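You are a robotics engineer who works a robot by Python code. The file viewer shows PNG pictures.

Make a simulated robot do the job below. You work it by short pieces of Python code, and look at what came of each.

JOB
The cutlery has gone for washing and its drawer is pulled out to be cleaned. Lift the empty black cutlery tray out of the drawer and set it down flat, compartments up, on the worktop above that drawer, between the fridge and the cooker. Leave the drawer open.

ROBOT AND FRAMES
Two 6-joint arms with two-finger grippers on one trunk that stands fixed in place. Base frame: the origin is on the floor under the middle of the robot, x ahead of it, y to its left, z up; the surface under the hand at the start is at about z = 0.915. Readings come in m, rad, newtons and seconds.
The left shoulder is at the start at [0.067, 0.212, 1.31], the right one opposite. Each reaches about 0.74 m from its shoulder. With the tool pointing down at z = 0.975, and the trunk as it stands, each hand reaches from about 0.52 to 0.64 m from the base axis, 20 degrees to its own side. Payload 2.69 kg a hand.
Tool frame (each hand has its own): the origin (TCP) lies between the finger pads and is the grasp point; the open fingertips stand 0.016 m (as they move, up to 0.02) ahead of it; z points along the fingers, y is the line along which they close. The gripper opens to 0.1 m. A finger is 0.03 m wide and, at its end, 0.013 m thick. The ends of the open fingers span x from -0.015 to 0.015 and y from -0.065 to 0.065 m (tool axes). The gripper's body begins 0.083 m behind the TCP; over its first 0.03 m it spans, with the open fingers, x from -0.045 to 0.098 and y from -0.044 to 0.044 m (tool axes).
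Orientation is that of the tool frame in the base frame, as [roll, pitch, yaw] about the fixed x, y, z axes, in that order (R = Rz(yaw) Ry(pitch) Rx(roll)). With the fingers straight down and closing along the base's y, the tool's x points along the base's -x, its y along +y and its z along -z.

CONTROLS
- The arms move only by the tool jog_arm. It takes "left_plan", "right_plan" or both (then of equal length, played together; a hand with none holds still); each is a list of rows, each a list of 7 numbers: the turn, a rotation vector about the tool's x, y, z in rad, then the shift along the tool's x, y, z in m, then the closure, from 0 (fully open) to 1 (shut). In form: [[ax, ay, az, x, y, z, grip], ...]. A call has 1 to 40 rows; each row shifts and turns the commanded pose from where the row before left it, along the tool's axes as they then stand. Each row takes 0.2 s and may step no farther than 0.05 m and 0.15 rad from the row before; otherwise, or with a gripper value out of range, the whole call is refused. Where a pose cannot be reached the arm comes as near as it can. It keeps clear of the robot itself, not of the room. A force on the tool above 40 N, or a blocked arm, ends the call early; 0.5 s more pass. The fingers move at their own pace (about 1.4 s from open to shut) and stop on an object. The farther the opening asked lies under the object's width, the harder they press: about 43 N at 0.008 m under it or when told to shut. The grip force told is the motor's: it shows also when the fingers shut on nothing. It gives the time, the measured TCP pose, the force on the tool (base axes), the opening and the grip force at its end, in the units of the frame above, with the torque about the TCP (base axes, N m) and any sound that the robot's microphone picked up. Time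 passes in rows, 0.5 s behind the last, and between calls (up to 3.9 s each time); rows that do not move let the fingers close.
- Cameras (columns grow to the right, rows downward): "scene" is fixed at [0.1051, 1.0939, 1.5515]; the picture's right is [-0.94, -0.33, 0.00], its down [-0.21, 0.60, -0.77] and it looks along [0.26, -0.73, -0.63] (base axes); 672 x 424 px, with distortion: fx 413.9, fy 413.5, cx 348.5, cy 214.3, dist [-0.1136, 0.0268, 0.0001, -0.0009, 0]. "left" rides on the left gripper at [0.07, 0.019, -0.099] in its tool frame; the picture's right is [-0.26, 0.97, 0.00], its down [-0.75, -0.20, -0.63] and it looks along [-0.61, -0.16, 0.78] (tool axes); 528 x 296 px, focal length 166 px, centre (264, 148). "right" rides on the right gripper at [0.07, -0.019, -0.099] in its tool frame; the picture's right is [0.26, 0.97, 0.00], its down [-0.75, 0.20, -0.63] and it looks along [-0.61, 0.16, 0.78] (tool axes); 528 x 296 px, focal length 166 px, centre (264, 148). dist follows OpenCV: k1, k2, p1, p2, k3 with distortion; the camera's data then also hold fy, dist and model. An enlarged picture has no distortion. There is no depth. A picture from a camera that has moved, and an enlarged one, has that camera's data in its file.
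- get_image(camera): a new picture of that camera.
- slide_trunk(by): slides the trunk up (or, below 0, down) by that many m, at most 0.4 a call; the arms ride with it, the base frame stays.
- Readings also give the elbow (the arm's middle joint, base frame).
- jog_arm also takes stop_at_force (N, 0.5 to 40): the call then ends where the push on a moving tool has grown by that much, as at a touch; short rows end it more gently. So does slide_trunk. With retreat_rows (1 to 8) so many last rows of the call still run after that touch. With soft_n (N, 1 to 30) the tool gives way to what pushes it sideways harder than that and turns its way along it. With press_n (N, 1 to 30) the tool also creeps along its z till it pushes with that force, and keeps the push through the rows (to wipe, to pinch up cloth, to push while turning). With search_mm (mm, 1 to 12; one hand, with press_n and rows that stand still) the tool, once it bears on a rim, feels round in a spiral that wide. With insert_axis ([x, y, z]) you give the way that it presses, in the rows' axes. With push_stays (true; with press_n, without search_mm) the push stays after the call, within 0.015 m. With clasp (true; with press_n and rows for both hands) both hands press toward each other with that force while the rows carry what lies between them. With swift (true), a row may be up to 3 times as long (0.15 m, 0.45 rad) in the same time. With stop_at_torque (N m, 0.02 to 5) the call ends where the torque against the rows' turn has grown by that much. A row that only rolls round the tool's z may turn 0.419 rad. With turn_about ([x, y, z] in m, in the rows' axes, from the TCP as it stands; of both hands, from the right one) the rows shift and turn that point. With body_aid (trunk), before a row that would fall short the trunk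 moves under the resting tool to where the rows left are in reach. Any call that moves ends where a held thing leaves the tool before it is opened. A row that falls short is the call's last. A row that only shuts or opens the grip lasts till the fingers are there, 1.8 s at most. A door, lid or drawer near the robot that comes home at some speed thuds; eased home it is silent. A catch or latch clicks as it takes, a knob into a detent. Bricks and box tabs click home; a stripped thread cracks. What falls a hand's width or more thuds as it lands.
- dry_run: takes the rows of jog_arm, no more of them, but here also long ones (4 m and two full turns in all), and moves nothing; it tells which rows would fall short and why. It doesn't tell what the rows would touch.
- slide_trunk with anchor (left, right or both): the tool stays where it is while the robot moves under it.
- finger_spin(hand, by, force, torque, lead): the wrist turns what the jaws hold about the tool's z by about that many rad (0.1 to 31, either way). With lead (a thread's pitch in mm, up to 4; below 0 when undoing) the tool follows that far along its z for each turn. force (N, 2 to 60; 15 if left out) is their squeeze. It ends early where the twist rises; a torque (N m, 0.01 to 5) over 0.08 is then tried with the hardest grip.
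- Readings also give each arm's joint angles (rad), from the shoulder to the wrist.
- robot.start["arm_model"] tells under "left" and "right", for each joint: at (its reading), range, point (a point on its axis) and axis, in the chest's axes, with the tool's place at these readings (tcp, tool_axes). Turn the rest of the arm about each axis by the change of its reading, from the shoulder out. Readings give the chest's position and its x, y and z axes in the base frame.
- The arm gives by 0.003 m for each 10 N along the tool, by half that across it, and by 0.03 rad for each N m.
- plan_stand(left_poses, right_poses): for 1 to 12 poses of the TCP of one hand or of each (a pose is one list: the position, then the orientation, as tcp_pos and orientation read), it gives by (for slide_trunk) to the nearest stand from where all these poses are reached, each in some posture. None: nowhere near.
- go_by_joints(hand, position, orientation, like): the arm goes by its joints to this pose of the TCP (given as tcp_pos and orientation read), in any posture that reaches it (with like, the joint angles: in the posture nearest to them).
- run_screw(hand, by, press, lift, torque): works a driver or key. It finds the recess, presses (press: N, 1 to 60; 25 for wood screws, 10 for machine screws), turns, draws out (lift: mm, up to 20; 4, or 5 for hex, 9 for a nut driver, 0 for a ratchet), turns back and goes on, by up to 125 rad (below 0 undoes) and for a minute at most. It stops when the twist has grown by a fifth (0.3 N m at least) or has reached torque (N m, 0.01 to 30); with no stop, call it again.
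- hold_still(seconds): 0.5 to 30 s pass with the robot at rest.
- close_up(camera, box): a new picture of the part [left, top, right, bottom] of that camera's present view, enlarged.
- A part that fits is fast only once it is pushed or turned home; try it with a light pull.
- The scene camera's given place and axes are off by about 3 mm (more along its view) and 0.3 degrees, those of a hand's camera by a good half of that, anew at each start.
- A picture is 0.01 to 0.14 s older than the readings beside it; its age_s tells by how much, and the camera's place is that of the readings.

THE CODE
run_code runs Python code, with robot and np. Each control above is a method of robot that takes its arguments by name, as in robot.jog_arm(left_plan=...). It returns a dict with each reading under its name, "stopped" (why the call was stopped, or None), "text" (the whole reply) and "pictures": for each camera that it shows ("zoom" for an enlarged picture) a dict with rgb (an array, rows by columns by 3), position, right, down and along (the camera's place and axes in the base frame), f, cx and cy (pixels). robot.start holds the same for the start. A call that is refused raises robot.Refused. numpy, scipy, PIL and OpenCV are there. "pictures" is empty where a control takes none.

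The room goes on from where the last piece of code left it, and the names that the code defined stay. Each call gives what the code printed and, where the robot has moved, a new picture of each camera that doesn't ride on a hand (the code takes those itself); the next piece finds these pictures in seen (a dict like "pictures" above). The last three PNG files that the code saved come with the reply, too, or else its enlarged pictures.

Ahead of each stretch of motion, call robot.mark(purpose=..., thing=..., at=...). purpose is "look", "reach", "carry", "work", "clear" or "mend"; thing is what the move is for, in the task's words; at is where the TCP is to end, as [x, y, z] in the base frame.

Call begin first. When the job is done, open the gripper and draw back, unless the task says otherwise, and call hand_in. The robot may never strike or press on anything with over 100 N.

Request:
begin()

```text
The code runs in /workdir/runs/start0.
time: 0.0
left_tcp_pos: [0.2568, 0.2821, 1.169]
left_orientation: [-3.141, 0.0, -3.14]
left_ft_force: [0.1, -1.2, 0.4]
left_wrist_torque: [0.0, 0.04, -0.02]
left_opening: 0.0998
left_grasp_force: 0.0
left_joint angles: [-0.15, 2.309, 0.0, 2.342, -1.093, 0.965, -2.512]
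left_elbow: [0.1144, 0.425, 1.498]
right_tcp_pos: [0.5173, 0.0886, 1.1701]
right_orientation: [3.14, 0.0, 3.141]
right_ft_force: [0.2, 0.5, -0.5]
right_wrist_torque: [-0.02, -0.01, 0.0]
right_opening: 0.1003
right_grasp_force: 0.2
right_joint angles: [1.599, -0.15, 0.0, 0.45, -2.843, 1.899, -2.573]
right_elbow: [0.3458, -0.079, 1.3251]
trunk travel left (down, up): [-0.868, 0.072]
chest position: [-0.0, 0.0011, 1.3101]
chest axes: [[1.0, -0.0002, -0.0001], [0.0002, 1.0, -0.0002], [0.0001, 0.0002, 1.0]]
at 0 s; pictures: scene
```

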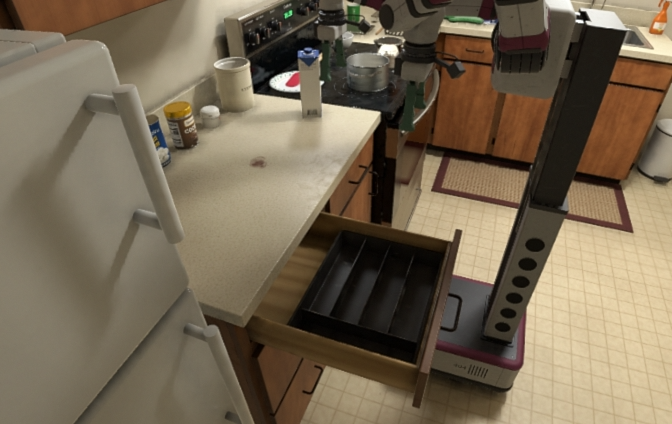

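```python
from PIL import Image
import json
print({k:(v if k!='pictures' else None) for k,v in robot.start.items()})
def sv(p,name,s=1):
    im=Image.fromarray(p['rgb'])
    if s!=1: im=im.resize((int(im.width*s),int(im.height*s)),Image.LANCZOS)
    im.save(name)
L=robot.get_image(camera='left'); R=robot.get_image(camera='right')
sv(L['pictures']['left'],'l.png',2); sv(R['pictures']['right'],'r.png',2)
Z=robot.close_up(camera='scene',box=[230,190,480,420]); sv(Z['pictures']['zoom'],'z.png')
for p in (L['pictures']['left'],R['pictures']['right'],Z['pictures']['zoom'],robot.start['pictures']['scene']):
    print({k:(v if k!='rgb' else v.shape) for k,v in p.items()})
```

```text
{'stopped': None, 'text': 'time: 0.0\nleft_tcp_pos: [0.2568, 0.2821, 1.169]\nleft_orientation: [-3.141, 0.0, -3.14]\nleft_ft_force: [0.1, -1.2, 0.4]\nleft_wrist_torque: [0.0, 0.04, -0.02]\nleft_opening: 0.0998\nleft_grasp_force: 0.0\nleft_joint angles: [-0.15, 2.309, 0.0, 2.342, -1.093, 0.965, -2.512]\nleft_elbow: [0.1144, 0.425, 1.498]\nright_tcp_pos: [0.5173, 0.0886, 1.1701]\nright_orientation: [3.14, 0.0, 3.141]\nright_ft_force: [0.2, 0.5, -0.5]\nright_wrist_torque: [-0.02, -0.01, 0.0]\nright_opening: 0.1003\nright_grasp_force: 0.2\nright_joint angles: [1.599, -0.15, 0.0, 0.45, -2.843, 1.899, -2.573]\nright_elbow: [0.3458, -0.079, 1.3251]\ntrunk travel left (down, up): [-0.868, 0.072]\nchest position: [-0.0, 0.0011, 1.3101]\nchest axes: [[1.0, -0.0002, -0.0001], [0.0002, 1.0, -0.0002], [0.0001, 0.0002, 1.0]]', 'time': 0.0, 'left_tcp_pos': [0.2568, 0.2821, 1.169], 'left_orientation': [-3.141, 0.0, -3.14], 'left_ft_force': [0.1, -1.2, 0.4], 'left_wrist_torque': [0.0, 0.04, -0.02], 'left_opening': 0.0998, 'left_grasp_force': 0.0, 'left_joint angles': [-0.15, 2.309, 0.0, 2.342, -1.093, 0.965, -2.512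], 'left_elbow': [0.1144, 0.425, 1.498], 'right_tcp_pos': [0.5173, 0.0886, 1.1701], 'right_orientation': [3.14, 0.0, 3.141], 'right_ft_force': [0.2, 0.5, -0.5], 'right_wrist_torque': [-0.02, -0.01, 0.0], 'right_opening': 0.1003, 'right_grasp_force': 0.2, 'right_joint angles': [1.599, -0.15, 0.0, 0.45, -2.843, 1.899, -2.573], 'right_elbow': [0.3458, -0.079, 1.3251], 'trunk travel left (down, up)': [-0.868, 0.072], 'chest position': [-0.0, 0.0011, 1.3101], 'chest axes': [[1.0, -0.0002, -0.0001], [0.0002, 1.0, -0.0002], [0.0001, 0.0002, 1.0]], 'pictures': None, 'arm_model': {'left': {'at': [-0.15045, 2.30872, 0.0, 2.34241, -1.09205, 0.96587, -2.51101], 'range': [[-1.15192, 2.96706], [-0.40143, 2.56563], [0.0, 0.0], [0.03491, 2.51327], [-2.86234, 2.86234], [-2.00713, 2.00713], [-3.00197, 3.00197]], 'point': [[0.0698, 0.1478, 0.0001], [0.067, 0.2119, 0.0003], [0.0724, 0.2759, 0.058], [0.1124, 0.4264, 0.1886], [0.1827, 0.4053, 0.1562], [0.2555, 0.2817, 0.0652], [0.2555, 0.2817, 0.0102]], 'axis': [[0.0, -0.9553, -0.2957], [0.9887, 0.0443, -0.1431], [0.0, 0.0, 0.0], [-0.1357, 0.6699, -0.73], [-0.6644, 0.485, 0.5686], [0.5898, 0.8076, 0.0003], [-0.0003, -0.0001, 1.0]], 'slides': [False, False, False, False, False, False, False], 'tcp': [0.2555, 0.2818, -0.1398], 'tool_axes': [[-1.0, 0.0002, -0.0003], [0.0002, 1.0, 0.0001], [0.0003, 0.0001, -1.0]]}, 'right': {'at': [1.5989, -0.1501, 0.0, 0.45029, -2.84332, 1.89805, -2.57296], 'range': [[-1.15192, 2.96706], [-0.40143, 2.56563], [0.0, 0.0], [0.03491, 2.51327], [-2.86234, 2.86234], [-2.00713, 2.00713], [-3.00197, 3.00197]], 'point': [[0.0698, -0.1483, 0.0], [0.0888, -0.2067, 0.0187], [0.1665, -0.1702, 0.0097], [0.3469, -0.0769, 0.015], [0.4185, -0.0408, 0.0143], [0.5156, 0.0887, 0.0659], [0.5156, 0.0887, 0.0109]], 'axis': [[0.0, -0.9554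, 0.2953], [0.0283, -0.2952, -0.955], [0.0, 0.0, 0.0], [0.4348, -0.8567, 0.2777], [0.7981, 0.5094, 0.3219], [-0.5382, 0.8428, 0.0005], [0.0001, 0.0007, -1.0]], 'slides': [False, False, False, False, False, False, False], 'tcp': [0.5156, 0.0888, -0.1391], 'tool_axes': [[-1.0, 0.0004, -0.0001], [0.0004, 1.0, 0.0007], [0.0001, 0.0007, -1.0]]}}}
{'position': array([0.1861, 0.3006, 1.2682]), 'right': array([2.570e-01, 9.665e-01, 8.000e-04]), 'down': array([ 0.7503, -0.2   ,  0.6301]), 'along': array([ 0.6091, -0.1614, -0.7765]), 'f': 166.4, 'cx': 264.0, 'cy': 148.0, 'age_s': 0.025, 'rgb': (296, 528, 3)}
{'position': array([0.4448, 0.0703, 1.2689]), 'right': array([-2.576e-01,  9.662e-01,  2.000e-04]), 'down': array([0.7496, 0.1997, 0.631 ]), 'along': array([ 0.6096,  0.1627, -0.7758]), 'f': 166.4, 'cx': 264.0, 'cy': 148.0, 'age_s': 0.048, 'rgb': (296, 528, 3)}
{'position': array([0.1051, 1.0939, 1.5515]), 'right': array([-0.9424, -0.3345,  0.    ]), 'down': array([-0.2124,  0.5984, -0.7726]), 'along': array([ 0.2584, -0.7281, -0.6349]), 'f': 731.5, 'cx': 323.3, 'cy': 43.3, 'age_s': 0.072, 'rgb': (422, 672, 3)}
{'position': array([0.1051, 1.0939, 1.5515]), 'right': array([-0.9424, -0.3345,  0.    ]), 'down': array([-0.2124,  0.5984, -0.7726]), 'along': array([ 0.2584, -0.7281, -0.6349]), 'f': 413.9, 'cx': 348.5, 'cy': 214.3, 'fy': 413.5, 'dist': array([-1.136e-01,  2.680e-02,  1.000e-04, -9.000e-04,  0.000e+00]), 'model': 'radial', 'age_s': 0.072, 'rgb': (424, 672, 3)}
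at 0 s; pictures: l.png, r.png, z.png
```

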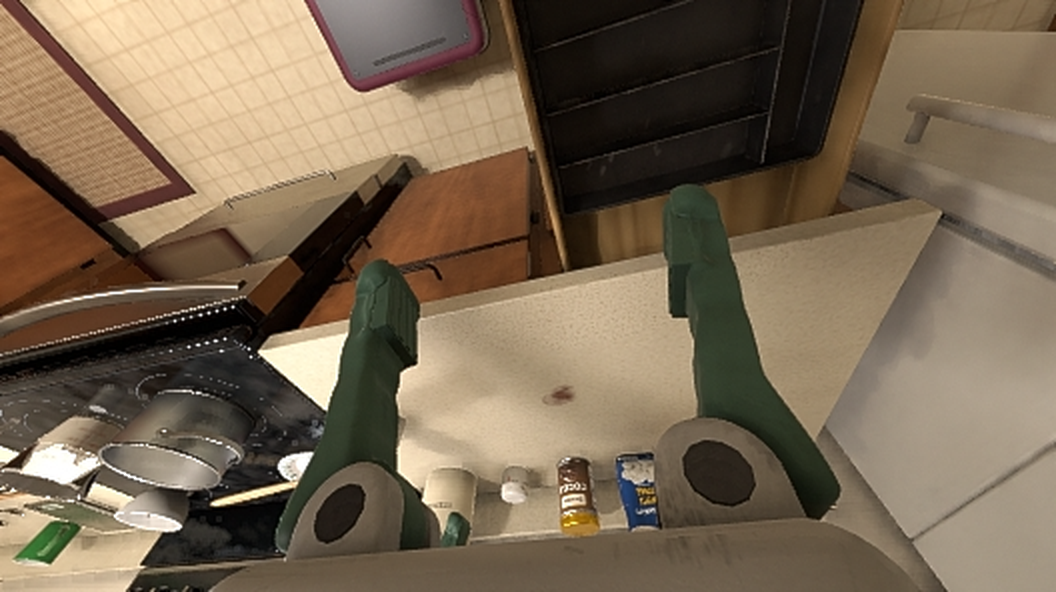

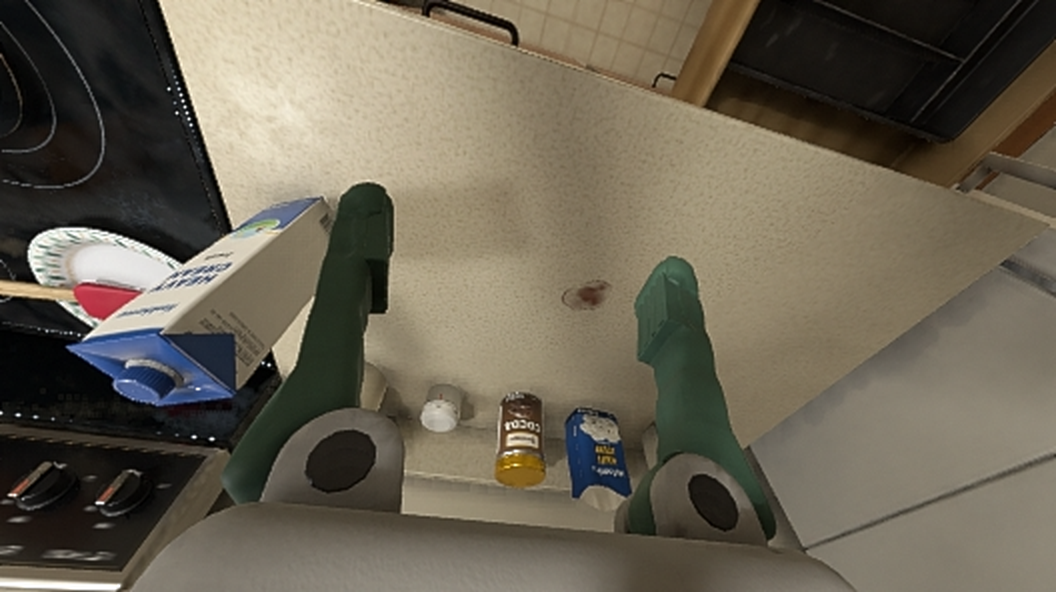

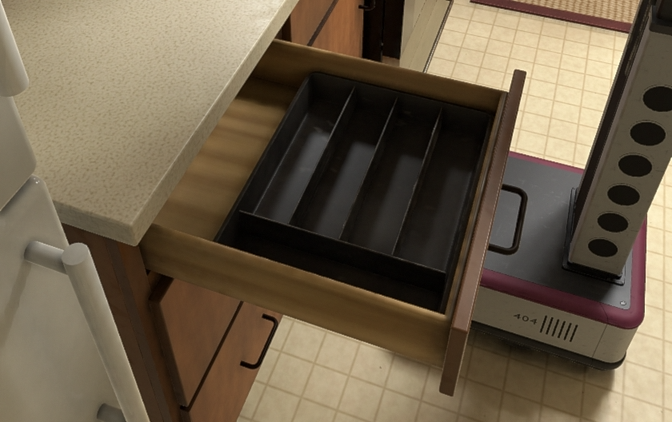

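```python
import cv2
from scipy.spatial.transform import Rotation as Rot
def ray(p,u,v):
    if 'dist' in p:
        K=np.array([[p['f'],0,p['cx']],[0,p.get('fy',p['f']),p['cy']],[0,0,1]])
        x,y=cv2.undistortPoints(np.array([[[u,v]]],float),K,np.array(p['dist']))[0,0]
    else:
        x=(u-p['cx'])/p['f']; y=(v-p['cy'])/p['f']
    d=np.array(p['along'])+x*np.array(p['right'])+y*np.array(p['down'])
    return np.array(p['position']),d/np.linalg.norm(d)
def onz(p,u,v,z):
    o,d=ray(p,u,v); return o+d*(z-o[2])/d[2]
def tri(*obs):
    A=np.zeros((3,3));b=np.zeros(3);rs=[ray(*o) for o in obs]
    for o,d in rs:
        M=np.eye(3)-np.outer(d,d);A+=M;b+=M@o
    X=np.linalg.solve(A,b)
    return X.round(4),[round(float(np.linalg.norm(np.cross(X-o,d))),4) for o,d in rs]
def proj(p,X):
    X=np.atleast_2d(X)-np.array(p['position'])
    x=X@np.array(p['right']);y=X@np.array(p['down']);z=X@np.array(p['along'])
    x=x/z;y=y/z
    if 'dist' in p:
        k1,k2,p1,p2,k3=p['dist'];r=x*x+y*y;c=1+k1*r+k2*r*r+k3*r**3
        x,y=x*c+2*p1*x*y+p2*(r+2*x*x),y*c+p1*(r+2*y*y)+2*p2*x*y
    return np.c_[x*p['f']+p['cx'],y*p.get('fy',p['f'])+p['cy']]
def svg(p,name,s=1,g=0.6):
    a=(255*(p['rgb']/255.)**g).astype(np.uint8)
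    sv({'rgb':a},name,s)
S0=robot.start['pictures']['scene'];L0=L['pictures']['left'];R0=R['pictures']['right']
ZS=robot.close_up(camera='scene',box=[270,220,470,370])['pictures']['zoom']
ZL=robot.close_up(camera='left',box=[240,0,480,135])['pictures']['zoom']
ZR=robot.close_up(camera='right',box=[320,0,528,120])['pictures']['zoom']
svg(ZS,'zs.png',2);svg(ZL,'zl.png',2);svg(ZR,'zr.png',2)
for p in (ZS,ZL,ZR): print({k:(v if k!='rgb' else v.shape) for k,v in p.items()})
```

```text
{'position': array([0.1051, 1.0939, 1.5515]), 'right': array([-0.9424, -0.3345,  0.    ]), 'down': array([-0.2124,  0.5984, -0.7726]), 'along': array([ 0.2584, -0.7281, -0.6349]), 'f': 1132.6, 'cx': 274.5, 'cy': -15.7, 'age_s': 0.072, 'rgb': (422, 672, 3)}
{'position': array([0.1861, 0.3006, 1.2682]), 'right': array([2.570e-01, 9.665e-01, 8.000e-04]), 'down': array([ 0.7503, -0.2   ,  0.6301]), 'along': array([ 0.6091, -0.1614, -0.7765]), 'f': 364.9, 'cx': 53.5, 'cy': 324.5, 'age_s': 0.025, 'rgb': (296, 528, 3)}
{'position': array([0.4448, 0.0703, 1.2689]), 'right': array([-2.576e-01,  9.662e-01,  2.000e-04]), 'down': array([0.7496, 0.1997, 0.631 ]), 'along': array([ 0.6096,  0.1627, -0.7758]), 'f': 410.5, 'cx': -123.2, 'cy': 365.1, 'age_s': 0.048, 'rgb': (296, 528, 3)}
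at 0 s; pictures: zs.png, zl.png, zr.png
```

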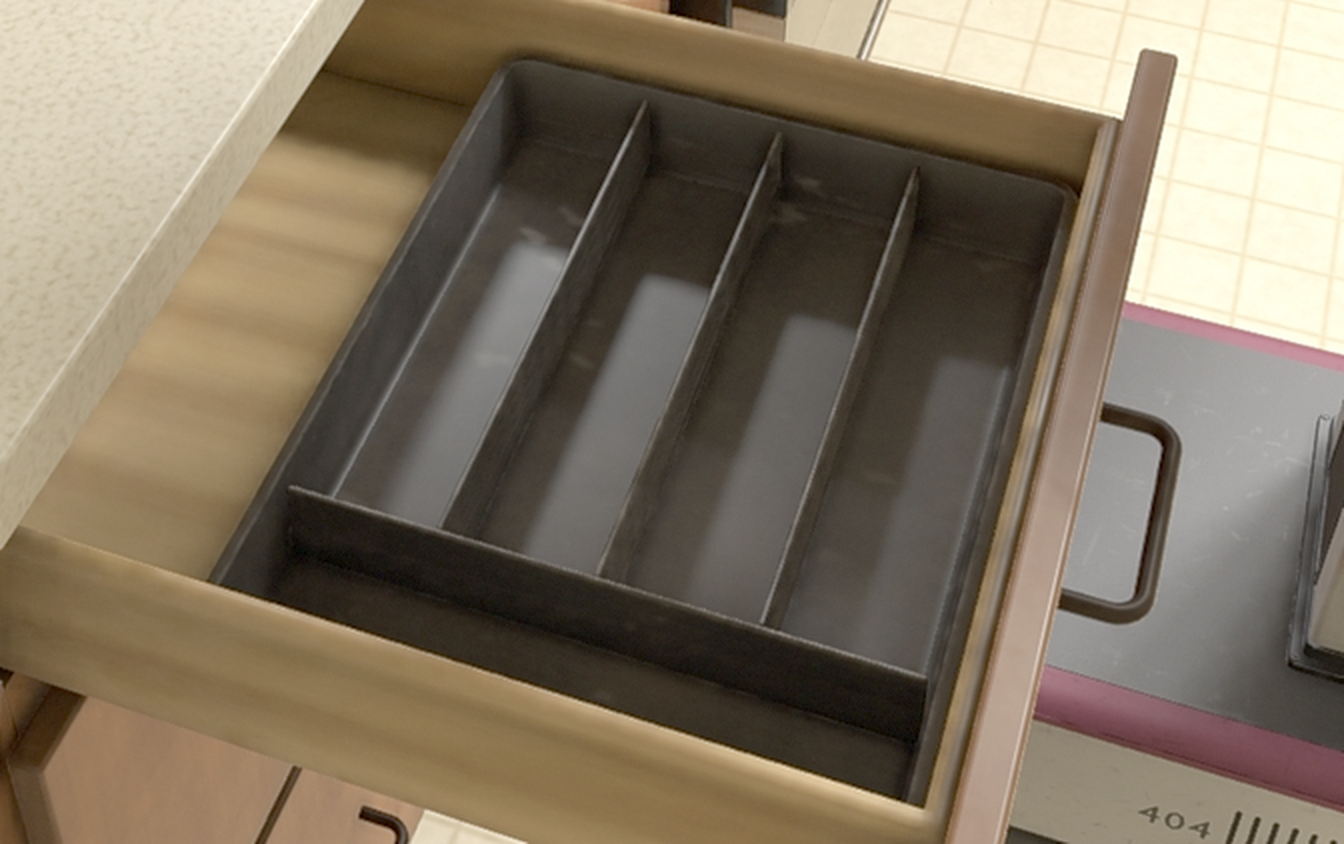

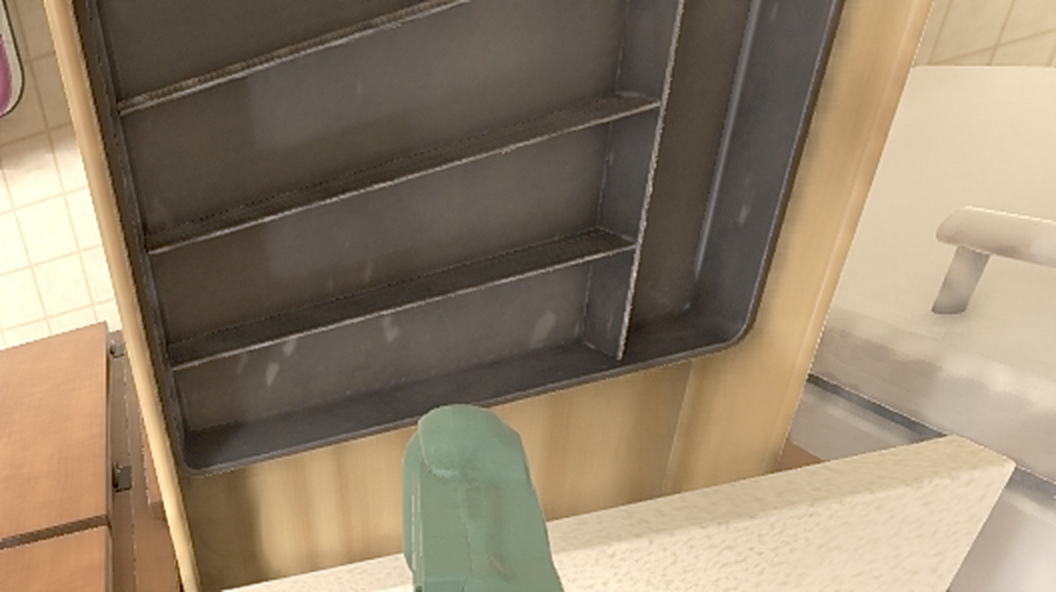

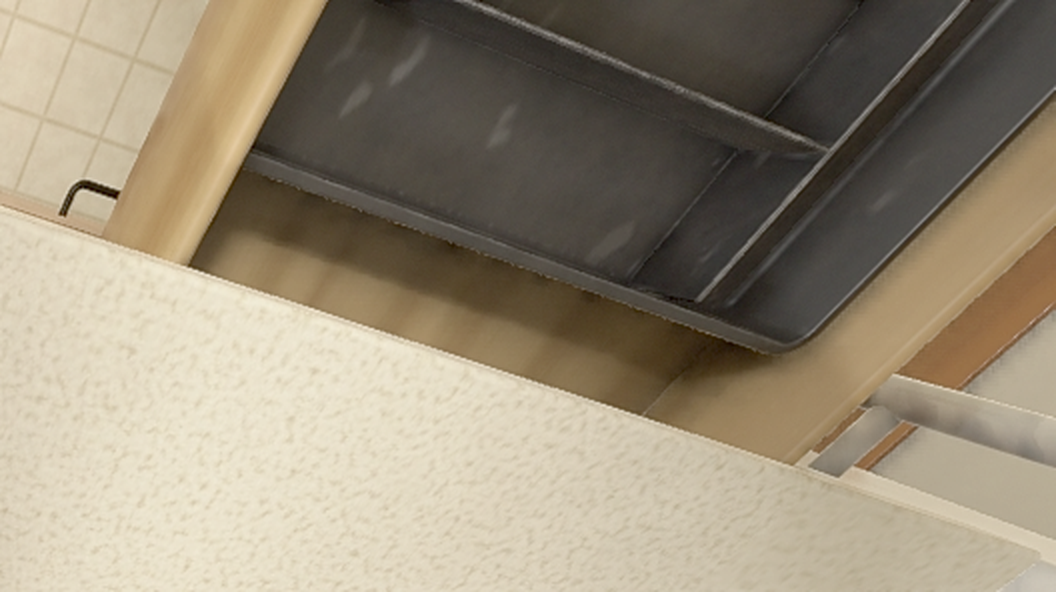

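```python
def h(p,u,v): return (p,(u-0.5)/2,(v-0.5)/2)
print('div1 far(-y)',tri(h(ZS,645,101),h(ZL,172,368)))
print('div2 far',tri(h(ZS,779,133),h(ZL,150,252)))
print('div3 far',tri(h(ZS,918,167),h(ZL,120,112)))
print('div1 near',tri(h(ZS,441,527),h(ZL,634,246),h(ZR,828,151)))
print('div2 near',tri(h(ZS,599,573),h(ZL,659,104)))
print('cross end',tri(h(ZS,290,487),h(ZL,620,358),h(ZR,699,299)))
print('corner +x -y',tri(h(ZS,512,61),h(ZL,190,472)))
print('corner +x +y',tri(h(ZR,788,350),h(ZL,745,340)))
print('counter corner',tri((S0,243.5,316),h(ZL,1014,464),h(ZR,1040,560)))
print('stain',tri((S0,258,162),h(L0,560,395),h(R0,590,294)))
print('counter corner 2',tri((S0,380,111),h(L0,259,350)))
for n,uv in dict(c1=(243.5,316),c2=(380,111),e=(300,231),back=(252,94),fr=(190,297),milk=(312,116),cocoa=(186,148),salt=(163,167),shaker=(211,127),crock=(238,110),stain=(258,162)).items():
    print(n,onz(S0,*uv,0.915).round(3))
```

```text
div1 far(-y) (array([0.341 , 0.3013, 0.7914]), [0.005, 0.005])
div2 far (array([0.2727, 0.3021, 0.7913]), [0.0051, 0.0051])
div3 far (array([0.2044, 0.3012, 0.7889]), [0.0053, 0.0053])
div1 near (array([0.3426, 0.5733, 0.7913]), [0.0059, 0.0043, 0.0018])
div2 near (array([0.2735, 0.5738, 0.7929]), [0.0049, 0.0049])
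cross end (array([0.4085, 0.5754, 0.7917]), [0.0054, 0.0045, 0.0015])
corner +x -y (array([0.4117, 0.2992, 0.796 ]), [0.0053, 0.0053])
corner +x +y (array([0.4183, 0.6469, 0.7935]), [0.0029, 0.0029])
counter corner (array([0.4606, 0.7114, 0.9123]), [0.0085, 0.0048, 0.004])
stain (array([0.6945, 0.2238, 0.9154]), [0.0037, 0.0019, 0.0019])
counter corner 2 (array([ 0.4447, -0.1849,  0.9304]), [0.0017, 0.0017])
c1 [0.449 0.715 0.915]
c2 [ 0.451 -0.213  0.915]
e [0.449 0.459 0.915]
back [ 0.957 -0.199  0.915]
fr [0.573 0.712 0.915]
milk [ 0.661 -0.097  0.915]
cocoa [0.944 0.228 0.915]
salt [0.942 0.34  0.915]
shaker [0.95  0.085 0.915]
crock [ 0.932 -0.058  0.915]
stain [0.69  0.227 0.915]
at 0 s; pictures: none, as the robot has not moved
```

```python
print('L-R only div1 near',tri(h(ZL,634,246),h(ZR,828,151)))
print('L-R cross end',tri(h(ZL,620,358),h(ZR,699,299)))
print('L-R cross bottom',tri(h(ZL,584,342),h(ZR,632,280)))
print('L-R smudge',tri(h(ZL,545,327),h(ZR,613,243)),tri(h(ZL,390,328),h(ZR,502,126)),tri(h(ZL,271,372),h(ZR,356,98)))
print('L-R counter corner',tri(h(ZL,1014,464),h(ZR,1040,560)))
for uv in [(0,206),(500,373),(800,468)]: print('edge R',onz(*h(ZR,*uv),0.913).round(4))
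for n,uv in dict(d1f=(172,368),d2f=(150,252),d3f=(120,112),d3m=(468,0),d1n=(634,246),d2n=(659,104),ce=(620,358),cA=(190,475),cB=(745,342)).items(): print(n,onz(*h(ZL,*uv),0.792).round(4))
for z in (0.82,0.84,0.86,0.88):
    print(z,'front top',onz(*h(ZS,1143,52),z).round(3),onz(*h(ZS,1176,56),z).round(3),'side inner corner',onz(*h(ZS,1100,126),z).round(3),onz(*h(ZS,925,808),z).round(3))
AM=robot.start['arm_model']['left']
def fk(q,cz=1.3101,AM=AM):
    Rm=np.eye(3);t=np.zeros(3);pts=[]
    for i in range(7):
        a=np.array(AM['axis'][i]);p=np.array(AM['point'][i])
        pts.append(Rm@p+t)
        if np.linalg.norm(a)==0: continue
        Ri=Rot.from_rotvec(a/np.linalg.norm(a)*(q[i]-AM['at'][i])).as_matrix()
        t=t+Rm@(p-Ri@p);Rm=Rm@Ri
    off=np.array([0,0.0011,cz])
    return Rm@np.array(AM['tcp'])+t+off,Rm@np.array(AM['tool_axes']).T,np.array(pts)+off
from scipy.optimize import least_squares
idx=[0,1,3,4,5,6];rng=np.array(AM['range'])[idx]
def ik(P,Rm,q0,cz):
    def f(x):
        q=np.zeros(7);q[idx]=x;p,r,_=fk(q,cz)
        return np.r_[p-P,0.3*Rot.from_matrix(r@Rm.T).as_rotvec()]
    s=least_squares(f,np.clip(np.array(q0)[idx],rng[:,0]+1e-4,rng[:,1]-1e-4),bounds=(rng[:,0],rng[:,1]))
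    q=np.zeros(7);q[idx]=s.x;return q,np.linalg.norm(s.fun)
Rdown=np.diag([-1.,1,-1])
def Rg(yaw,tilt): return Rot.from_euler('x',tilt,degrees=True).as_matrix()@Rot.from_euler('z',yaw,degrees=True).as_matrix()@Rdown
def sim(way,q,cz,n=6,show=True):
    P,Rm,_=fk(q,cz)
    for P2,R2 in way:
        P2=np.array(P2);rv=Rot.from_matrix(R2@Rm.T).as_rotvec();em=0;mm=9
        for k in range(1,n+1):
            q,e=ik(P+(P2-P)*k/n,Rot.from_rotvec(rv*k/n).as_matrix()@Rm,q,cz);em=max(em,e)
            mm=min(mm,np.min(np.minimum(q[idx]-rng[:,0],rng[:,1]-q[idx])))
        if show: print('  ',P2,q.round(2),'err %.4f margin %.2f'%(em,mm),'elbow',fk(q,cz)[2][3].round(2))
        P,Rm=P2,R2
    return q
q0=np.array(robot.start['left_joint angles'])
for cz in (1.31,1.21,1.16):
  for tilt in (0,12):
    print(cz,tilt);G=Rg(90,tilt)
    sim([([0.208,0.473,0.87],G),([0.208,0.473,0.772],G),([0.208,0.473,0.99],G),([0.55,0.45,0.99],G),([0.55,0.45,0.945],G)],q0,cz)
```

```text
L-R only div1 near (array([0.3454, 0.5723, 0.7935]), [0.0013, 0.0013])
L-R cross end (array([0.4109, 0.5747, 0.7935]), [0.0018, 0.0018])
L-R cross bottom (array([0.4108, 0.5707, 0.7554]), [0.0028, 0.0028])
L-R smudge (array([0.3979, 0.5491, 0.7484]), [0.0013, 0.0013]) (array([0.3713, 0.4477, 0.7486]), [0.0016, 0.0016]) (array([0.3806, 0.367 , 0.7482]), [0.0009, 0.0009])
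L-R counter corner (array([0.4649, 0.7126, 0.9135]), [0.0008, 0.0008])
edge R [0.4609 0.1682 0.913 ]
edge R [0.4614 0.3933 0.913 ]
edge R [0.4599 0.5544 0.913 ]
d1f [0.346  0.3011 0.792 ]
d2f [0.2777 0.3022 0.792 ]
d3f [0.2095 0.3015 0.792 ]
d3m [0.2104 0.4766 0.792 ]
d1n [0.3469 0.5744 0.792 ]
d2n [0.2787 0.575  0.792 ]
ce [0.4131 0.5773 0.792 ]
cA [0.4217 0.2984 0.792 ]
cB [0.4227 0.6514 0.792 ]
0.82 front top [0.109 0.218 0.82 ] [0.094 0.216 0.82 ] side inner corner [0.121 0.278 0.82 ] [0.124 0.648 0.82 ]
0.84 front top [0.109 0.242 0.84 ] [0.094 0.24  0.84 ] side inner corner [0.12 0.3  0.84] [0.123 0.66  0.84 ]
0.86 front top [0.109 0.266 0.86 ] [0.094 0.264 0.86 ] side inner corner [0.12  0.323 0.86 ] [0.123 0.672 0.86 ]
0.88 front top [0.109 0.29  0.88 ] [0.095 0.288 0.88 ] side inner corner [0.119 0.345 0.88 ] [0.122 0.684 0.88 ]
1.31 0
   [0.208 0.473 0.87 ] [-0.45  1.09  0.    1.52 -2.    1.12 -1.76] err 0.0000 margin 0.19 elbow [-0.    0.47  1.19]
   [0.208 0.473 0.772] [-0.28  0.8   0.    1.13 -2.18  1.02 -2.03] err 0.0000 margin 0.69 elbow [0.02 0.42 1.11]
   [0.208 0.473 0.99 ] [-0.96  1.88  0.    1.77 -1.33  0.6  -1.65] err 0.0045 margin 0.19 elbow [0.07 0.49 1.38]
   [0.55 0.45 0.99] [-1.15  2.57  0.    1.5   0.14  0.44 -2.48] err 0.1467 margin 0.00 elbow [0.23 0.41 1.43]
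   [0.55  0.45  0.945] [-1.15  2.57  0.    1.6   0.18  0.32 -2.53] err 0.1715 margin 0.00 elbow [0.23 0.41 1.43]
1.31 12
   [0.208 0.473 0.87 ] [-0.44  1.05  0.    1.71 -2.33  1.22 -1.5 ] err 0.0000 margin 0.16 elbow [-0.    0.46  1.18]
   [0.208 0.473 0.772] [-0.32  0.76  0.    1.33 -2.53  1.06 -1.74] err 0.0000 margin 0.33 elbow [0.01 0.41 1.11]
   [0.208 0.473 0.99 ] [-0.75  1.78  0.    1.96 -1.87  0.88 -1.15] err 0.0000 margin 0.39 elbow [0.06 0.5  1.36]
   [0.55 0.45 0.99] [ 0.95  0.71  0.    0.46 -2.82  1.49 -1.95] err 0.0000 margin 0.04 elbow [0.32 0.36 1.23]
   [0.55  0.45  0.945] [ 1.03  0.66  0.    0.13 -2.85  1.22 -1.99] err 0.0047 margin 0.00 elbow [0.33 0.34 1.24]
1.21 0
   [0.208 0.473 0.87 ] [-0.74  1.62  0.    1.76 -1.59  0.86 -1.59] err 0.0191 margin 0.19 elbow [0.03 0.5  1.23]
   [0.208 0.473 0.772] [-0.45  1.1   0.    1.53 -1.99  1.12 -1.75] err 0.0000 margin 0.50 elbow [-0.    0.47  1.09]
   [0.208 0.473 0.99 ] [-0.59  1.88  0.    1.72 -1.31  1.09 -1.59] err 0.0711 margin 0.27 elbow [0.08 0.49 1.29]
   [0.55 0.45 0.99] [-1.07  2.57  0.    1.3  -0.    0.71 -2.33] err 0.1116 margin 0.00 elbow [0.23 0.4  1.35]
   [0.55  0.45  0.945] [-1.14  2.57  0.    1.37  0.09  0.59 -2.43] err 0.1245 margin 0.00 elbow [0.23 0.41 1.34]
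1.21 12
   [0.208 0.473 0.87 ] [-0.63  1.57  0.    1.93 -1.98  1.06 -1.23] err 0.0128 margin 0.16 elbow [0.03 0.5  1.21]
   [0.208 0.473 0.772] [-0.45  1.06  0.    1.71 -2.33  1.22 -1.5 ] err 0.0000 margin 0.54 elbow [-0.    0.46  1.08]
   [0.208 0.473 0.99 ] [-0.54  1.96  0.    2.   -1.66  1.11 -1.11] err 0.0598 margin 0.31 elbow [0.1  0.48 1.31]
   [0.55 0.45 0.99] [-1.01  2.57  0.    1.36 -0.26  0.6  -2.14] err 0.1220 margin 0.00 elbow [0.22 0.4  1.36]
   [0.55  0.45  0.945] [-1.09  2.57  0.    1.41 -0.16  0.47 -2.24] err 0.1342 margin 0.00 elbow [0.23 0.4  1.34]
1.16 0
   [0.208 0.473 0.87 ] [-0.87  1.88  0.    1.76 -1.33  0.72 -1.63] err 0.0362 margin 0.19 elbow [0.08 0.49 1.23]
   [0.208 0.473 0.772] [-0.55  1.31  0.    1.66 -1.83  1.07 -1.65] err 0.0151 margin 0.18 elbow [0.   0.49 1.1 ]
   [0.208 0.473 0.99 ] [-0.35  1.88  0.    1.66 -1.29  1.38 -1.58] err 0.0921 margin 0.20 elbow [0.09 0.49 1.24]
   [0.55 0.45 0.99] [-0.99  2.57  0.    1.22 -0.08  0.85 -2.25] err 0.1016 margin 0.00 elbow [0.22 0.4  1.31]
   [0.55  0.45  0.945] [-1.06  2.57  0.    1.29 -0.01  0.73 -2.32] err 0.1104 margin 0.00 elbow [0.23 0.4  1.3 ]
1.16 12
   [0.208 0.473 0.87 ] [-0.83  1.99  0.    1.97 -1.77  0.75 -1.07] err 0.0272 margin 0.16 elbow [0.1  0.48 1.25]
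   [0.208 0.473 0.772] [-0.51  1.27  0.    1.84 -2.17  1.2  -1.37] err 0.0051 margin 0.27 elbow [0.01 0.49 1.09]
   [0.208 0.473 0.99 ] [-0.29  1.93  0.    1.98 -1.56  1.4  -1.16] err 0.0812 margin 0.34 elbow [0.1  0.48 1.25]
   [0.55 0.45 0.99] [-0.91  2.57  0.    1.3  -0.34  0.74 -2.07] err 0.1123 margin 0.00 elbow [0.22 0.4  1.32]
   [0.55  0.45  0.945] [-1.    2.57  0.    1.35 -0.27  0.61 -2.13] err 0.1209 margin 0.00 elbow [0.22 0.4  1.31]
at 0 s; pictures: none, as the robot has not moved
```

```python
qs=np.array([0.6,0.9,0,1.0,-2.5,1.49,-1.95])
def xmax(y,z,G,cz):
    q=qs.copy();best=None
    for x in np.arange(0.45,0.7,0.005):
        q,e=ik(np.array([x,y,z]),G,q,cz)
        if e>5e-4 or q[3]<0.25 or q[4]<-2.84: break
        best=(round(x,3),q.round(2))
    return best
for tilt in (0,10,20):
  for y in (0.40,0.45):
    for cz in (1.31,1.26,1.21,1.16):
        a=xmax(y,0.945,Rg(90,tilt),cz);b=xmax(y,0.975,Rg(90,tilt),cz)
        print(tilt,y,cz,a,b and b[0])
```

```text
0 0.4 1.31 (np.float64(0.545), array([ 0.95,  0.65,  0.  ,  0.27, -2.64,  1.38, -2.  ])) 0.555
0 0.4 1.26 (np.float64(0.56), array([ 1.03,  0.69,  0.  ,  0.3 , -2.66,  1.49, -1.98])) 0.565
0 0.4 1.21 (np.float64(0.57), array([ 1.12,  0.72,  0.  ,  0.32, -2.69,  1.59, -1.98])) 0.575
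0 0.4 1.16 None None
0 0.45 1.31 (np.float64(0.52), array([ 0.89,  0.75,  0.  ,  0.28, -2.57,  1.38, -2.1 ])) 0.53
0 0.45 1.26 (np.float64(0.535), array([ 0.96,  0.78,  0.  ,  0.33, -2.6 ,  1.5 , -2.08])) 0.54
0 0.45 1.21 (np.float64(0.545), array([ 1.05,  0.82,  0.  ,  0.36, -2.63,  1.61, -2.07])) 0.55
0 0.45 1.16 (np.float64(0.55), array([ 1.14,  0.85,  0.  ,  0.37, -2.66,  1.71, -2.06])) None
10 0.4 1.31 (np.float64(0.55), array([ 0.89,  0.6 ,  0.  ,  0.5 , -2.83,  1.45, -1.85])) 0.56
10 0.4 1.26 (np.float64(0.565), array([ 0.97,  0.63,  0.  ,  0.52, -2.84,  1.56, -1.86])) 0.57
10 0.4 1.21 None None
10 0.4 1.16 None None
10 0.45 1.31 (np.float64(0.535), array([ 0.89,  0.69,  0.  ,  0.39, -2.77,  1.37, -1.97])) 0.55
10 0.45 1.26 (np.float64(0.555), array([ 1.04,  0.72,  0.  ,  0.29, -2.81,  1.42, -2.  ])) 0.56
10 0.45 1.21 (np.float64(0.565), array([ 1.12,  0.75,  0.  ,  0.32, -2.84,  1.53, -2.  ])) 0.565
10 0.45 1.16 None None
20 0.4 1.31 None 0.455
20 0.4 1.26 (np.float64(0.47), array([ 0.53,  0.68,  0.  ,  1.41, -2.84,  1.95, -1.65])) None
20 0.4 1.21 None None
20 0.4 1.16 None None
20 0.45 1.31 (np.float64(0.475), array([ 0.52,  0.71,  0.  ,  1.14, -2.83,  1.68, -1.75])) 0.49
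20 0.45 1.26 (np.float64(0.5), array([ 0.64,  0.74,  0.  ,  1.1 , -2.83,  1.77, -1.78])) 0.51
20 0.45 1.21 (np.float64(0.515), array([ 0.75,  0.78,  0.  ,  1.09, -2.83,  1.87, -1.81])) None
20 0.45 1.16 None None
at 0 s; pictures: none, as the robot has not moved
```

```python
from scipy.interpolate import PchipInterpolator
def pose(r): return np.array(r['left_tcp_pos']),Rot.from_euler('xyz',r['left_orientation']).as_matrix()
def rows(P,Rm,seq):
    out=[]
    for P2,R2,g in seq:
        out.append([*map(float,Rot.from_matrix(Rm.T@R2).as_rotvec()),*map(float,Rm.T@(np.array(P2)-P)),float(g)])
        P,Rm=np.array(P2),R2
    return out
def slerp(R1,R2,s): return Rot.from_rotvec(Rot.from_matrix(R2@R1.T).as_rotvec()*s).as_matrix()@R1
def bez(C,s):
    C=np.array(C,float)
    while len(C)>1: C=C[:-1]*(1-s)+C[1:]*s
    return C[0]
ease=lambda t:0.5-0.5*np.cos(np.pi*t)
G=Rg(90,7)
P0,Rs=pose(robot.start)
Pg=np.array([0.209,0.474,0.776]);Ppre=Pg-G[:,2]*0.085
N=20
seq=[(bez([P0,Ppre-G[:,2]*0.09,Ppre],ease(k/N)),slerp(Rs,G,ease(k/N)),0.55*min(1,k/14)) for k in range(1,N+1)]
plan1=rows(P0,Rs,seq)
q=q0
for P,Rm,g in seq:
    q,e=ik(P,Rm,q,1.31);print(P.round(3),q.round(2),round(e,4))
print(np.linalg.norm(np.array(plan1)[:,:3],axis=1).max(),np.linalg.norm(np.array(plan1)[:,3:6],axis=1).max())
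way=[(Pg,G),([0.212,0.474,0.9],G),([0.22,0.472,0.97],G),([0.26,0.47,0.995],G),([0.35,0.46,1.01],G),([0.45,0.45,1.02],G),([0.56,0.435,1.025],G)]
sim(way,q,1.31)
print(robot.dry_run(left_plan=plan1+rows(Ppre,G,[(p,r,1) for p,r in way]))['text'])
```

```text
[0.256 0.284 1.166] [-0.17  2.31  0.    2.34 -1.1   0.95 -2.5 ] 0.0
[0.254 0.29  1.158] [-0.19  2.27  0.    2.34 -1.16  0.96 -2.45] 0.0
[0.252 0.3   1.145] [-0.2   2.19  0.    2.34 -1.24  1.   -2.38] 0.0
[0.248 0.313 1.128] [-0.21  2.06  0.    2.33 -1.36  1.09 -2.29] 0.0
[0.244 0.329 1.108] [-0.21  1.89  0.    2.32 -1.49  1.2  -2.2 ] 0.0024
[0.239 0.346 1.084] [-0.36  1.93  0.    2.28 -1.56  1.08 -2.15] 0.0052
[0.234 0.363 1.059] [-0.52  1.95  0.    2.23 -1.62  0.94 -2.08] 0.0046
[0.229 0.381 1.033] [-0.66  1.97  0.    2.17 -1.67  0.81 -2.01] 0.0002
[0.225 0.398 1.007] [-0.56  1.68  0.    2.11 -1.8   1.04 -2.  ] 0.0
[0.221 0.413 0.982] [-0.55  1.54  0.    2.04 -1.89  1.1  -1.97] 0.0
[0.218 0.426 0.959] [-0.54  1.42  0.    1.97 -1.96  1.14 -1.93] 0.0
[0.215 0.437 0.938] [-0.53  1.33  0.    1.9  -2.02  1.16 -1.89] 0.0
[0.213 0.446 0.919] [-0.51  1.25  0.    1.84 -2.07  1.17 -1.84] 0.0
[0.211 0.452 0.903] [-0.49  1.18  0.    1.78 -2.12  1.18 -1.79] 0.0
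[0.21  0.457 0.889] [-0.48  1.13  0.    1.74 -2.16  1.18 -1.74] 0.0
[0.209 0.46  0.879] [-0.46  1.09  0.    1.7  -2.19  1.18 -1.69] 0.0
[0.209 0.462 0.87 ] [-0.45  1.06  0.    1.67 -2.21  1.18 -1.65] 0.0
[0.209 0.463 0.865] [-0.44  1.04  0.    1.65 -2.23  1.19 -1.62] 0.0
[0.209 0.464 0.861] [-0.44  1.03  0.    1.64 -2.24  1.19 -1.6 ] 0.0
[0.209 0.464 0.86 ] [-0.43  1.03  0.    1.64 -2.24  1.19 -1.59] 0.0
0.12303357422946411 0.03171697321111267
   [0.209 0.474 0.776] [-0.31  0.79  0.    1.27 -2.37  1.04 -1.84] err 0.0000 margin 0.49 elbow [0.01 0.42 1.11]
   [0.212 0.474 0.9  ] [-0.48  1.19  0.    1.71 -2.11  1.17 -1.53] err 0.0000 margin 0.52 elbow [0.   0.48 1.21]
   [0.22  0.472 0.97 ] [-0.59  1.55  0.    1.84 -1.85  1.04 -1.38] err 0.0000 margin 0.56 elbow [0.03 0.5  1.31]
   [0.26  0.47  0.995] [-0.4   1.51  0.    1.8  -1.83  1.23 -1.4 ] err 0.0000 margin 0.59 elbow [0.05 0.5  1.29]
   [0.35 0.46 1.01] [ 0.1   1.19  0.    1.6  -2.07  1.68 -1.53] err 0.0000 margin 0.33 elbow [0.12 0.48 1.21]
   [0.45 0.45 1.02] [ 0.5   0.94  0.    1.24 -2.39  1.83 -1.73] err 0.0000 margin 0.17 elbow [0.21 0.43 1.18]
   [0.56  0.435 1.025] [ 1.04  0.73  0.    0.4  -2.76  1.56 -1.98] err 0.0000 margin 0.10 elbow [0.33 0.36 1.25]
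left hand would fall short: row 5, 6, 7, 8 (row 5: the arm can't take that pose from this posture; short by 0.017 m and 0.052 rad; another posture of the arm reaches the last pose; with body_aid the robot looks for a place from which the rows are in reach)
at 0 s; pictures: scene
```

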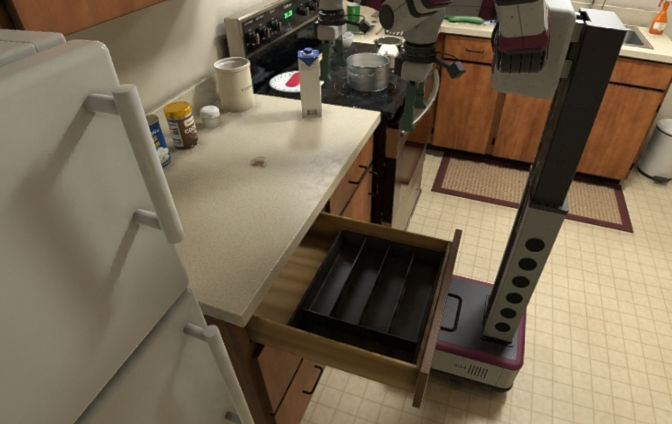

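```python
Ppre=Pg-G[:,2]*0.125
qpre,e=ik(Ppre,G,q,1.31);print(Ppre,qpre.round(3),e)
for s in np.linspace(0,1,11):
    p,r,pts=fk(q0+(qpre-q0)*s);print(p.round(3),r[:,2].round(2),r[:,0].round(2),pts[3].round(2))
print(Rot.from_matrix(G).as_euler('xyz'))
print(robot.plan_stand(left_poses=[[*p,*Rot.from_matrix(G).as_euler('xyz')] for p in ([0.56,0.435,1.025],list(Pg),list(Ppre))])['text'])
print(robot.plan_stand(left_poses=[[*p,*Rot.from_matrix(G).as_euler('xyz')] for p in ([0.56,0.435,0.945],)])['text'])
```

```text
[0.209      0.45876633 0.90006827] [-0.484  1.174  0.     1.77  -2.145  1.198 -1.475] 7.07107497300496e-11
[0.256 0.283 1.17 ] [ 0.  0. -1.] [-1.  0. -0.] [0.11 0.43 1.5 ]
[0.271 0.301 1.156] [ 0.04 -0.02 -1.  ] [-0.99 -0.12 -0.04] [0.11 0.45 1.47]
[0.284 0.32  1.138] [ 0.08 -0.03 -1.  ] [-0.97 -0.25 -0.07] [0.11 0.47 1.44]
[0.293 0.34  1.117] [ 0.11 -0.03 -0.99] [-0.92 -0.38 -0.1 ] [0.1  0.48 1.41]
[0.298 0.361 1.093] [ 0.14 -0.02 -0.99] [-0.85 -0.52 -0.11] [0.09 0.49 1.38]
[0.298 0.383 1.067] [ 0.15 -0.   -0.99] [-0.75 -0.65 -0.11] [0.08 0.5  1.35]
[0.293 0.403 1.037] [ 0.15  0.02 -0.99] [-0.63 -0.77 -0.11] [0.07 0.5  1.32]
[0.282 0.422 1.005] [ 0.13  0.05 -0.99] [-0.49 -0.86 -0.11] [0.05 0.5  1.29]
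[0.264 0.439 0.971] [ 0.1   0.07 -0.99] [-0.34 -0.94 -0.1 ] [0.03 0.5  1.26]
[0.24  0.451 0.936] [ 0.06  0.1  -0.99] [-0.17 -0.98 -0.11] [0.02 0.49 1.24]
[0.209 0.459 0.9  ] [-0.    0.12 -0.99] [ 0.   -0.99 -0.12] [-0.    0.48  1.21]
[ 3.14159265  0.12217305 -1.57079633]
by: None
by: None
at 0 s; pictures: scene
```

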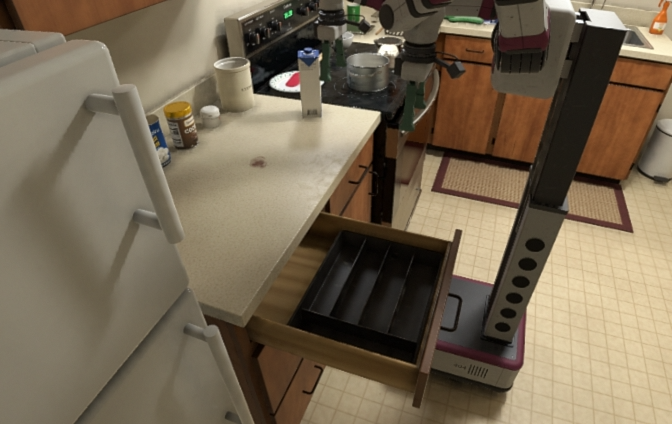

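```python
for tilt in (0,4,7):
  Gt=Rg(90,tilt)
  for y in (0.40,0.435):
    print(tilt,y,[(x,robot.plan_stand(left_poses=[[x,y,0.945,*Rot.from_matrix(Gt).as_euler('xyz')]])['by']) for x in (0.50,0.52,0.53,0.54,0.55,0.56)])
seqj=[(*fk(q0+(qpre-q0)*s)[:2],0) for s in np.linspace(0,1,13)[1:]]
for x in (0.55,0.56,0.57,0.58,0.59):
    way2=way[:-1]+[([x,0.435,1.025],G)]
    print(x,robot.dry_run(left_plan=rows(P0,Rs,seqj+[(p,r,1) for p,r in way2]))['text'])
```

```text
0 0.4 [(0.5, -0.1), (0.52, -0.1), (0.53, -0.1), (0.54, -0.2), (0.55, None), (0.56, None)]
0 0.435 [(0.5, -0.1), (0.52, -0.1), (0.53, None), (0.54, None), (0.55, None), (0.56, None)]
4 0.4 [(0.5, -0.1), (0.52, -0.1), (0.53, -0.1), (0.54, -0.1), (0.55, None), (0.56, None)]
4 0.435 [(0.5, -0.1), (0.52, -0.1), (0.53, -0.1), (0.54, None), (0.55, None), (0.56, None)]
7 0.4 [(0.5, -0.1), (0.52, -0.1), (0.53, -0.1), (0.54, -0.1), (0.55, -0.2), (0.56, None)]
7 0.435 [(0.5, -0.1), (0.52, -0.1), (0.53, -0.1), (0.54, None), (0.55, None), (0.56, None)]
0.55 every row is in reach
0.56 every row is in reach
0.57 every row is in reach
0.58 left hand would fall short: row 19 (row 19: joint 3, 4 at its end (1 is at the shoulder); short by 0.013 m and 0.0 rad; the last pose is in reach with the trunk moved by -0.05 m; with body_aid the robot looks for a place from which the rows are in reach)
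0.59 left hand would fall short: row 19 (row 19: the arm is stretched; short by 0.024 m and 0.0 rad; no clear posture reaches the last pose from here; it does with the tool turned by [0.0, -0.524, -0.07] rad about the base axes; with body_aid the robot looks for a place from which the rows are in reach)
at 0 s; pictures: scene
```

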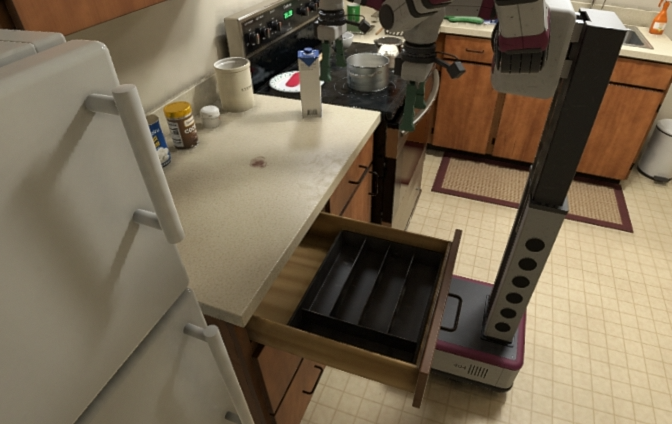

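```python
robot.mark(purpose='reach',thing='black cutlery tray',at=[float(v) for v in Pg])
r=robot.go_by_joints(hand='left',position=[float(v) for v in Ppre],orientation=[float(v) for v in Rot.from_matrix(G).as_euler('xyz')],like=[float(v) for v in qpre])
print(r['text'])
L1=robot.get_image(camera='left')['pictures']['left'];svg(L1,'l.png',2.5)
print({k:(v if k!='rgb' else v.shape) for k,v in L1.items()})
```

```text
time: 2.5
left_tcp_pos: [0.208, 0.4583, 0.8994]
left_orientation: [3.141, 0.122, -1.571]
left_ft_force: [0.3, -0.4, -0.1]
left_wrist_torque: [0.03, 0.0, -0.05]
left_opening: 0.0998
left_grasp_force: 0.1
left_joint angles: [-0.485, 1.175, 0.0, 1.77, -2.145, 1.196, -1.475]
left_elbow: [-0.001, 0.4753, 1.2095]
right_tcp_pos: [0.5175, 0.0887, 1.17]
right_orientation: [3.14, 0.0, 3.141]
right_ft_force: [-0.2, -0.4, 0.5]
right_wrist_torque: [0.0, 0.04, -0.01]
right_opening: 0.1003
right_grasp_force: 0.1
right_joint angles: [1.6, -0.15, 0.0, 0.445, -2.843, 1.895, -2.573]
right_elbow: [0.3466, -0.078, 1.3245]
trunk travel left (down, up): [-0.868, 0.072]
chest position: [-0.0, 0.0011, 1.3101]
chest axes: [[1.0, 0.0, -0.0002], [0.0, 1.0, -0.0002], [0.0002, 0.0002, 1.0]]
{'position': array([0.1905, 0.3778, 0.9889]), 'right': array([-0.9663,  0.2555,  0.0319]), 'down': array([0.2   , 0.6673, 0.7175]), 'along': array([ 0.162 ,  0.6997, -0.6959]), 'f': 166.4, 'cx': 264.0, 'cy': 148.0, 'age_s': 0.048, 'rgb': (296, 528, 3)}
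at 3 s; pictures: scene, l.png
```

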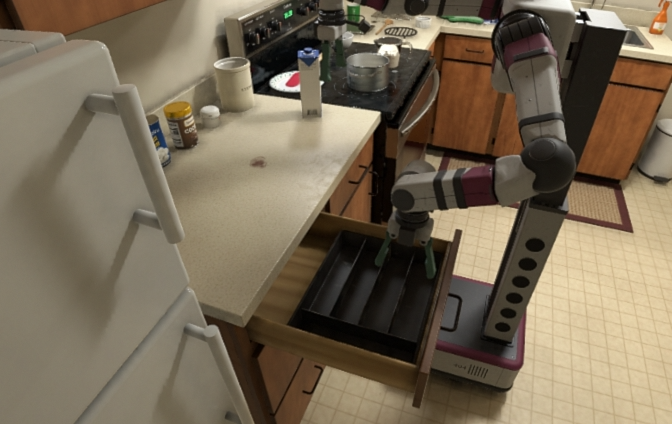

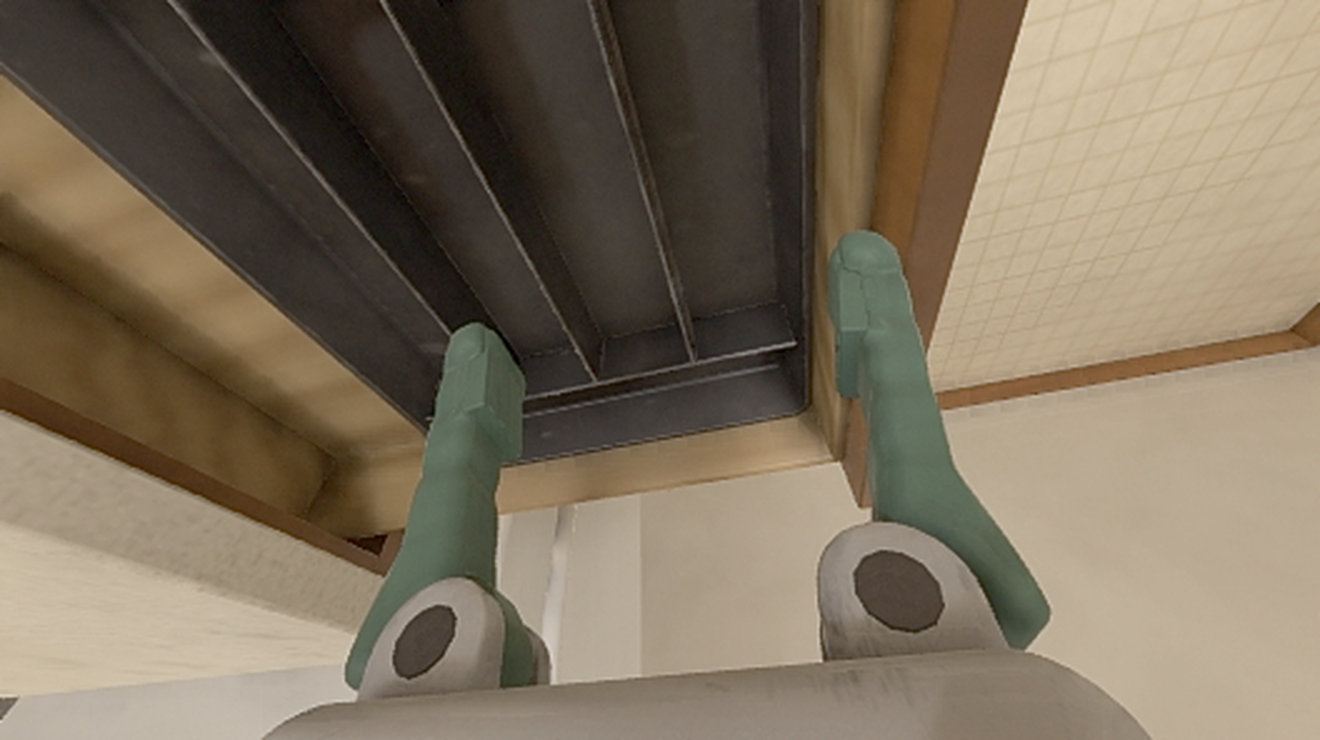

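```python
def h25(p,u,v): return (p,(u-0.75)/2.5,(v-0.75)/2.5)
print('d2 near top',tri(h25(L1,596,381),h(ZL,659,104)),tri(h25(L1,596,381),h(ZS,599,573)))
print('d3 near top',tri(h25(L1,693,361),h(ZS,762,623)))
print('cross -x end',tri(h25(L1,796,343),h(ZS,926,679)))
for n,uv in dict(d3a=(590,0),d3b=(641,180),d3c=(693,361),d2a=(381,0),d2c=(596,381),d1a=(169,0),rimx=(820,0),rimx2=(812,400),rimy=(700,431),rimfar=(0,72),rimfar2=(420,428)).items(): print(n,onz(*h25(L1,*uv),0.793).round(4))
# floor: foot of divider 2 / divider 1 lies under their tops
for uv,x in (((600,337),0.276),((440,0),0.276),((265,0),0.3445)):
    o,d=ray(*h25(L1,*uv));print('floor',(o+d*(x-o[0])/d[0]).round(4))
for uv in ((640,330),(740,309)):
    o,d=ray(*h25(L1,*uv));print('floor',(o+d*(0.573-o[1])/d[1]).round(4))
print('drawer inner corner top',tri(h25(L1,833,458),h(ZS,925,808)))
for z in (0.85,0.87):print('front panel',onz(*h25(L1,955,0),z).round(3),onz(*h25(L1,1027,0),z).round(3))
Z=robot.close_up(camera='scene',box=[340,160,500,300])['pictures']['zoom'];svg(Z,'z.png',1.5,0.8)
```

```text
d2 near top (array([0.2801, 0.5733, 0.7928]), [0.002, 0.002]) (array([0.2751, 0.5716, 0.7921]), [0.0063, 0.0063])
d3 near top (array([0.2075, 0.5733, 0.7909]), [0.006, 0.006])
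cross -x end (array([0.1406, 0.5774, 0.7902]), [0.005, 0.005])
d3a [0.2121 0.3868 0.793 ]
d3b [0.2127 0.4506 0.793 ]
d3c [0.2132 0.5719 0.793 ]
d2a [0.282  0.3682 0.793 ]
d2c [0.2815 0.5717 0.793 ]
d1a [0.3512 0.3497 0.793 ]
rimx [0.1333 0.4078 0.793 ]
rimx2 [0.1363 0.6373 0.793 ]
rimy [0.2237 0.6507 0.793 ]
rimfar [0.4316 0.349  0.793 ]
rimfar2 [0.4288 0.5826 0.793 ]
floor [0.276  0.5591 0.7628]
floor [0.276  0.3725 0.756 ]
floor [0.3445 0.3543 0.756 ]
floor [0.2504 0.573  0.7478]
floor [0.1749 0.573  0.7495]
drawer inner corner top (array([0.128 , 0.656 , 0.8322]), [0.0047, 0.0047])
front panel [0.116 0.408 0.85 ] [0.098 0.413 0.85 ]
front panel [0.127 0.404 0.87 ] [0.112 0.408 0.87 ]
at 3 s; pictures: z.png
```

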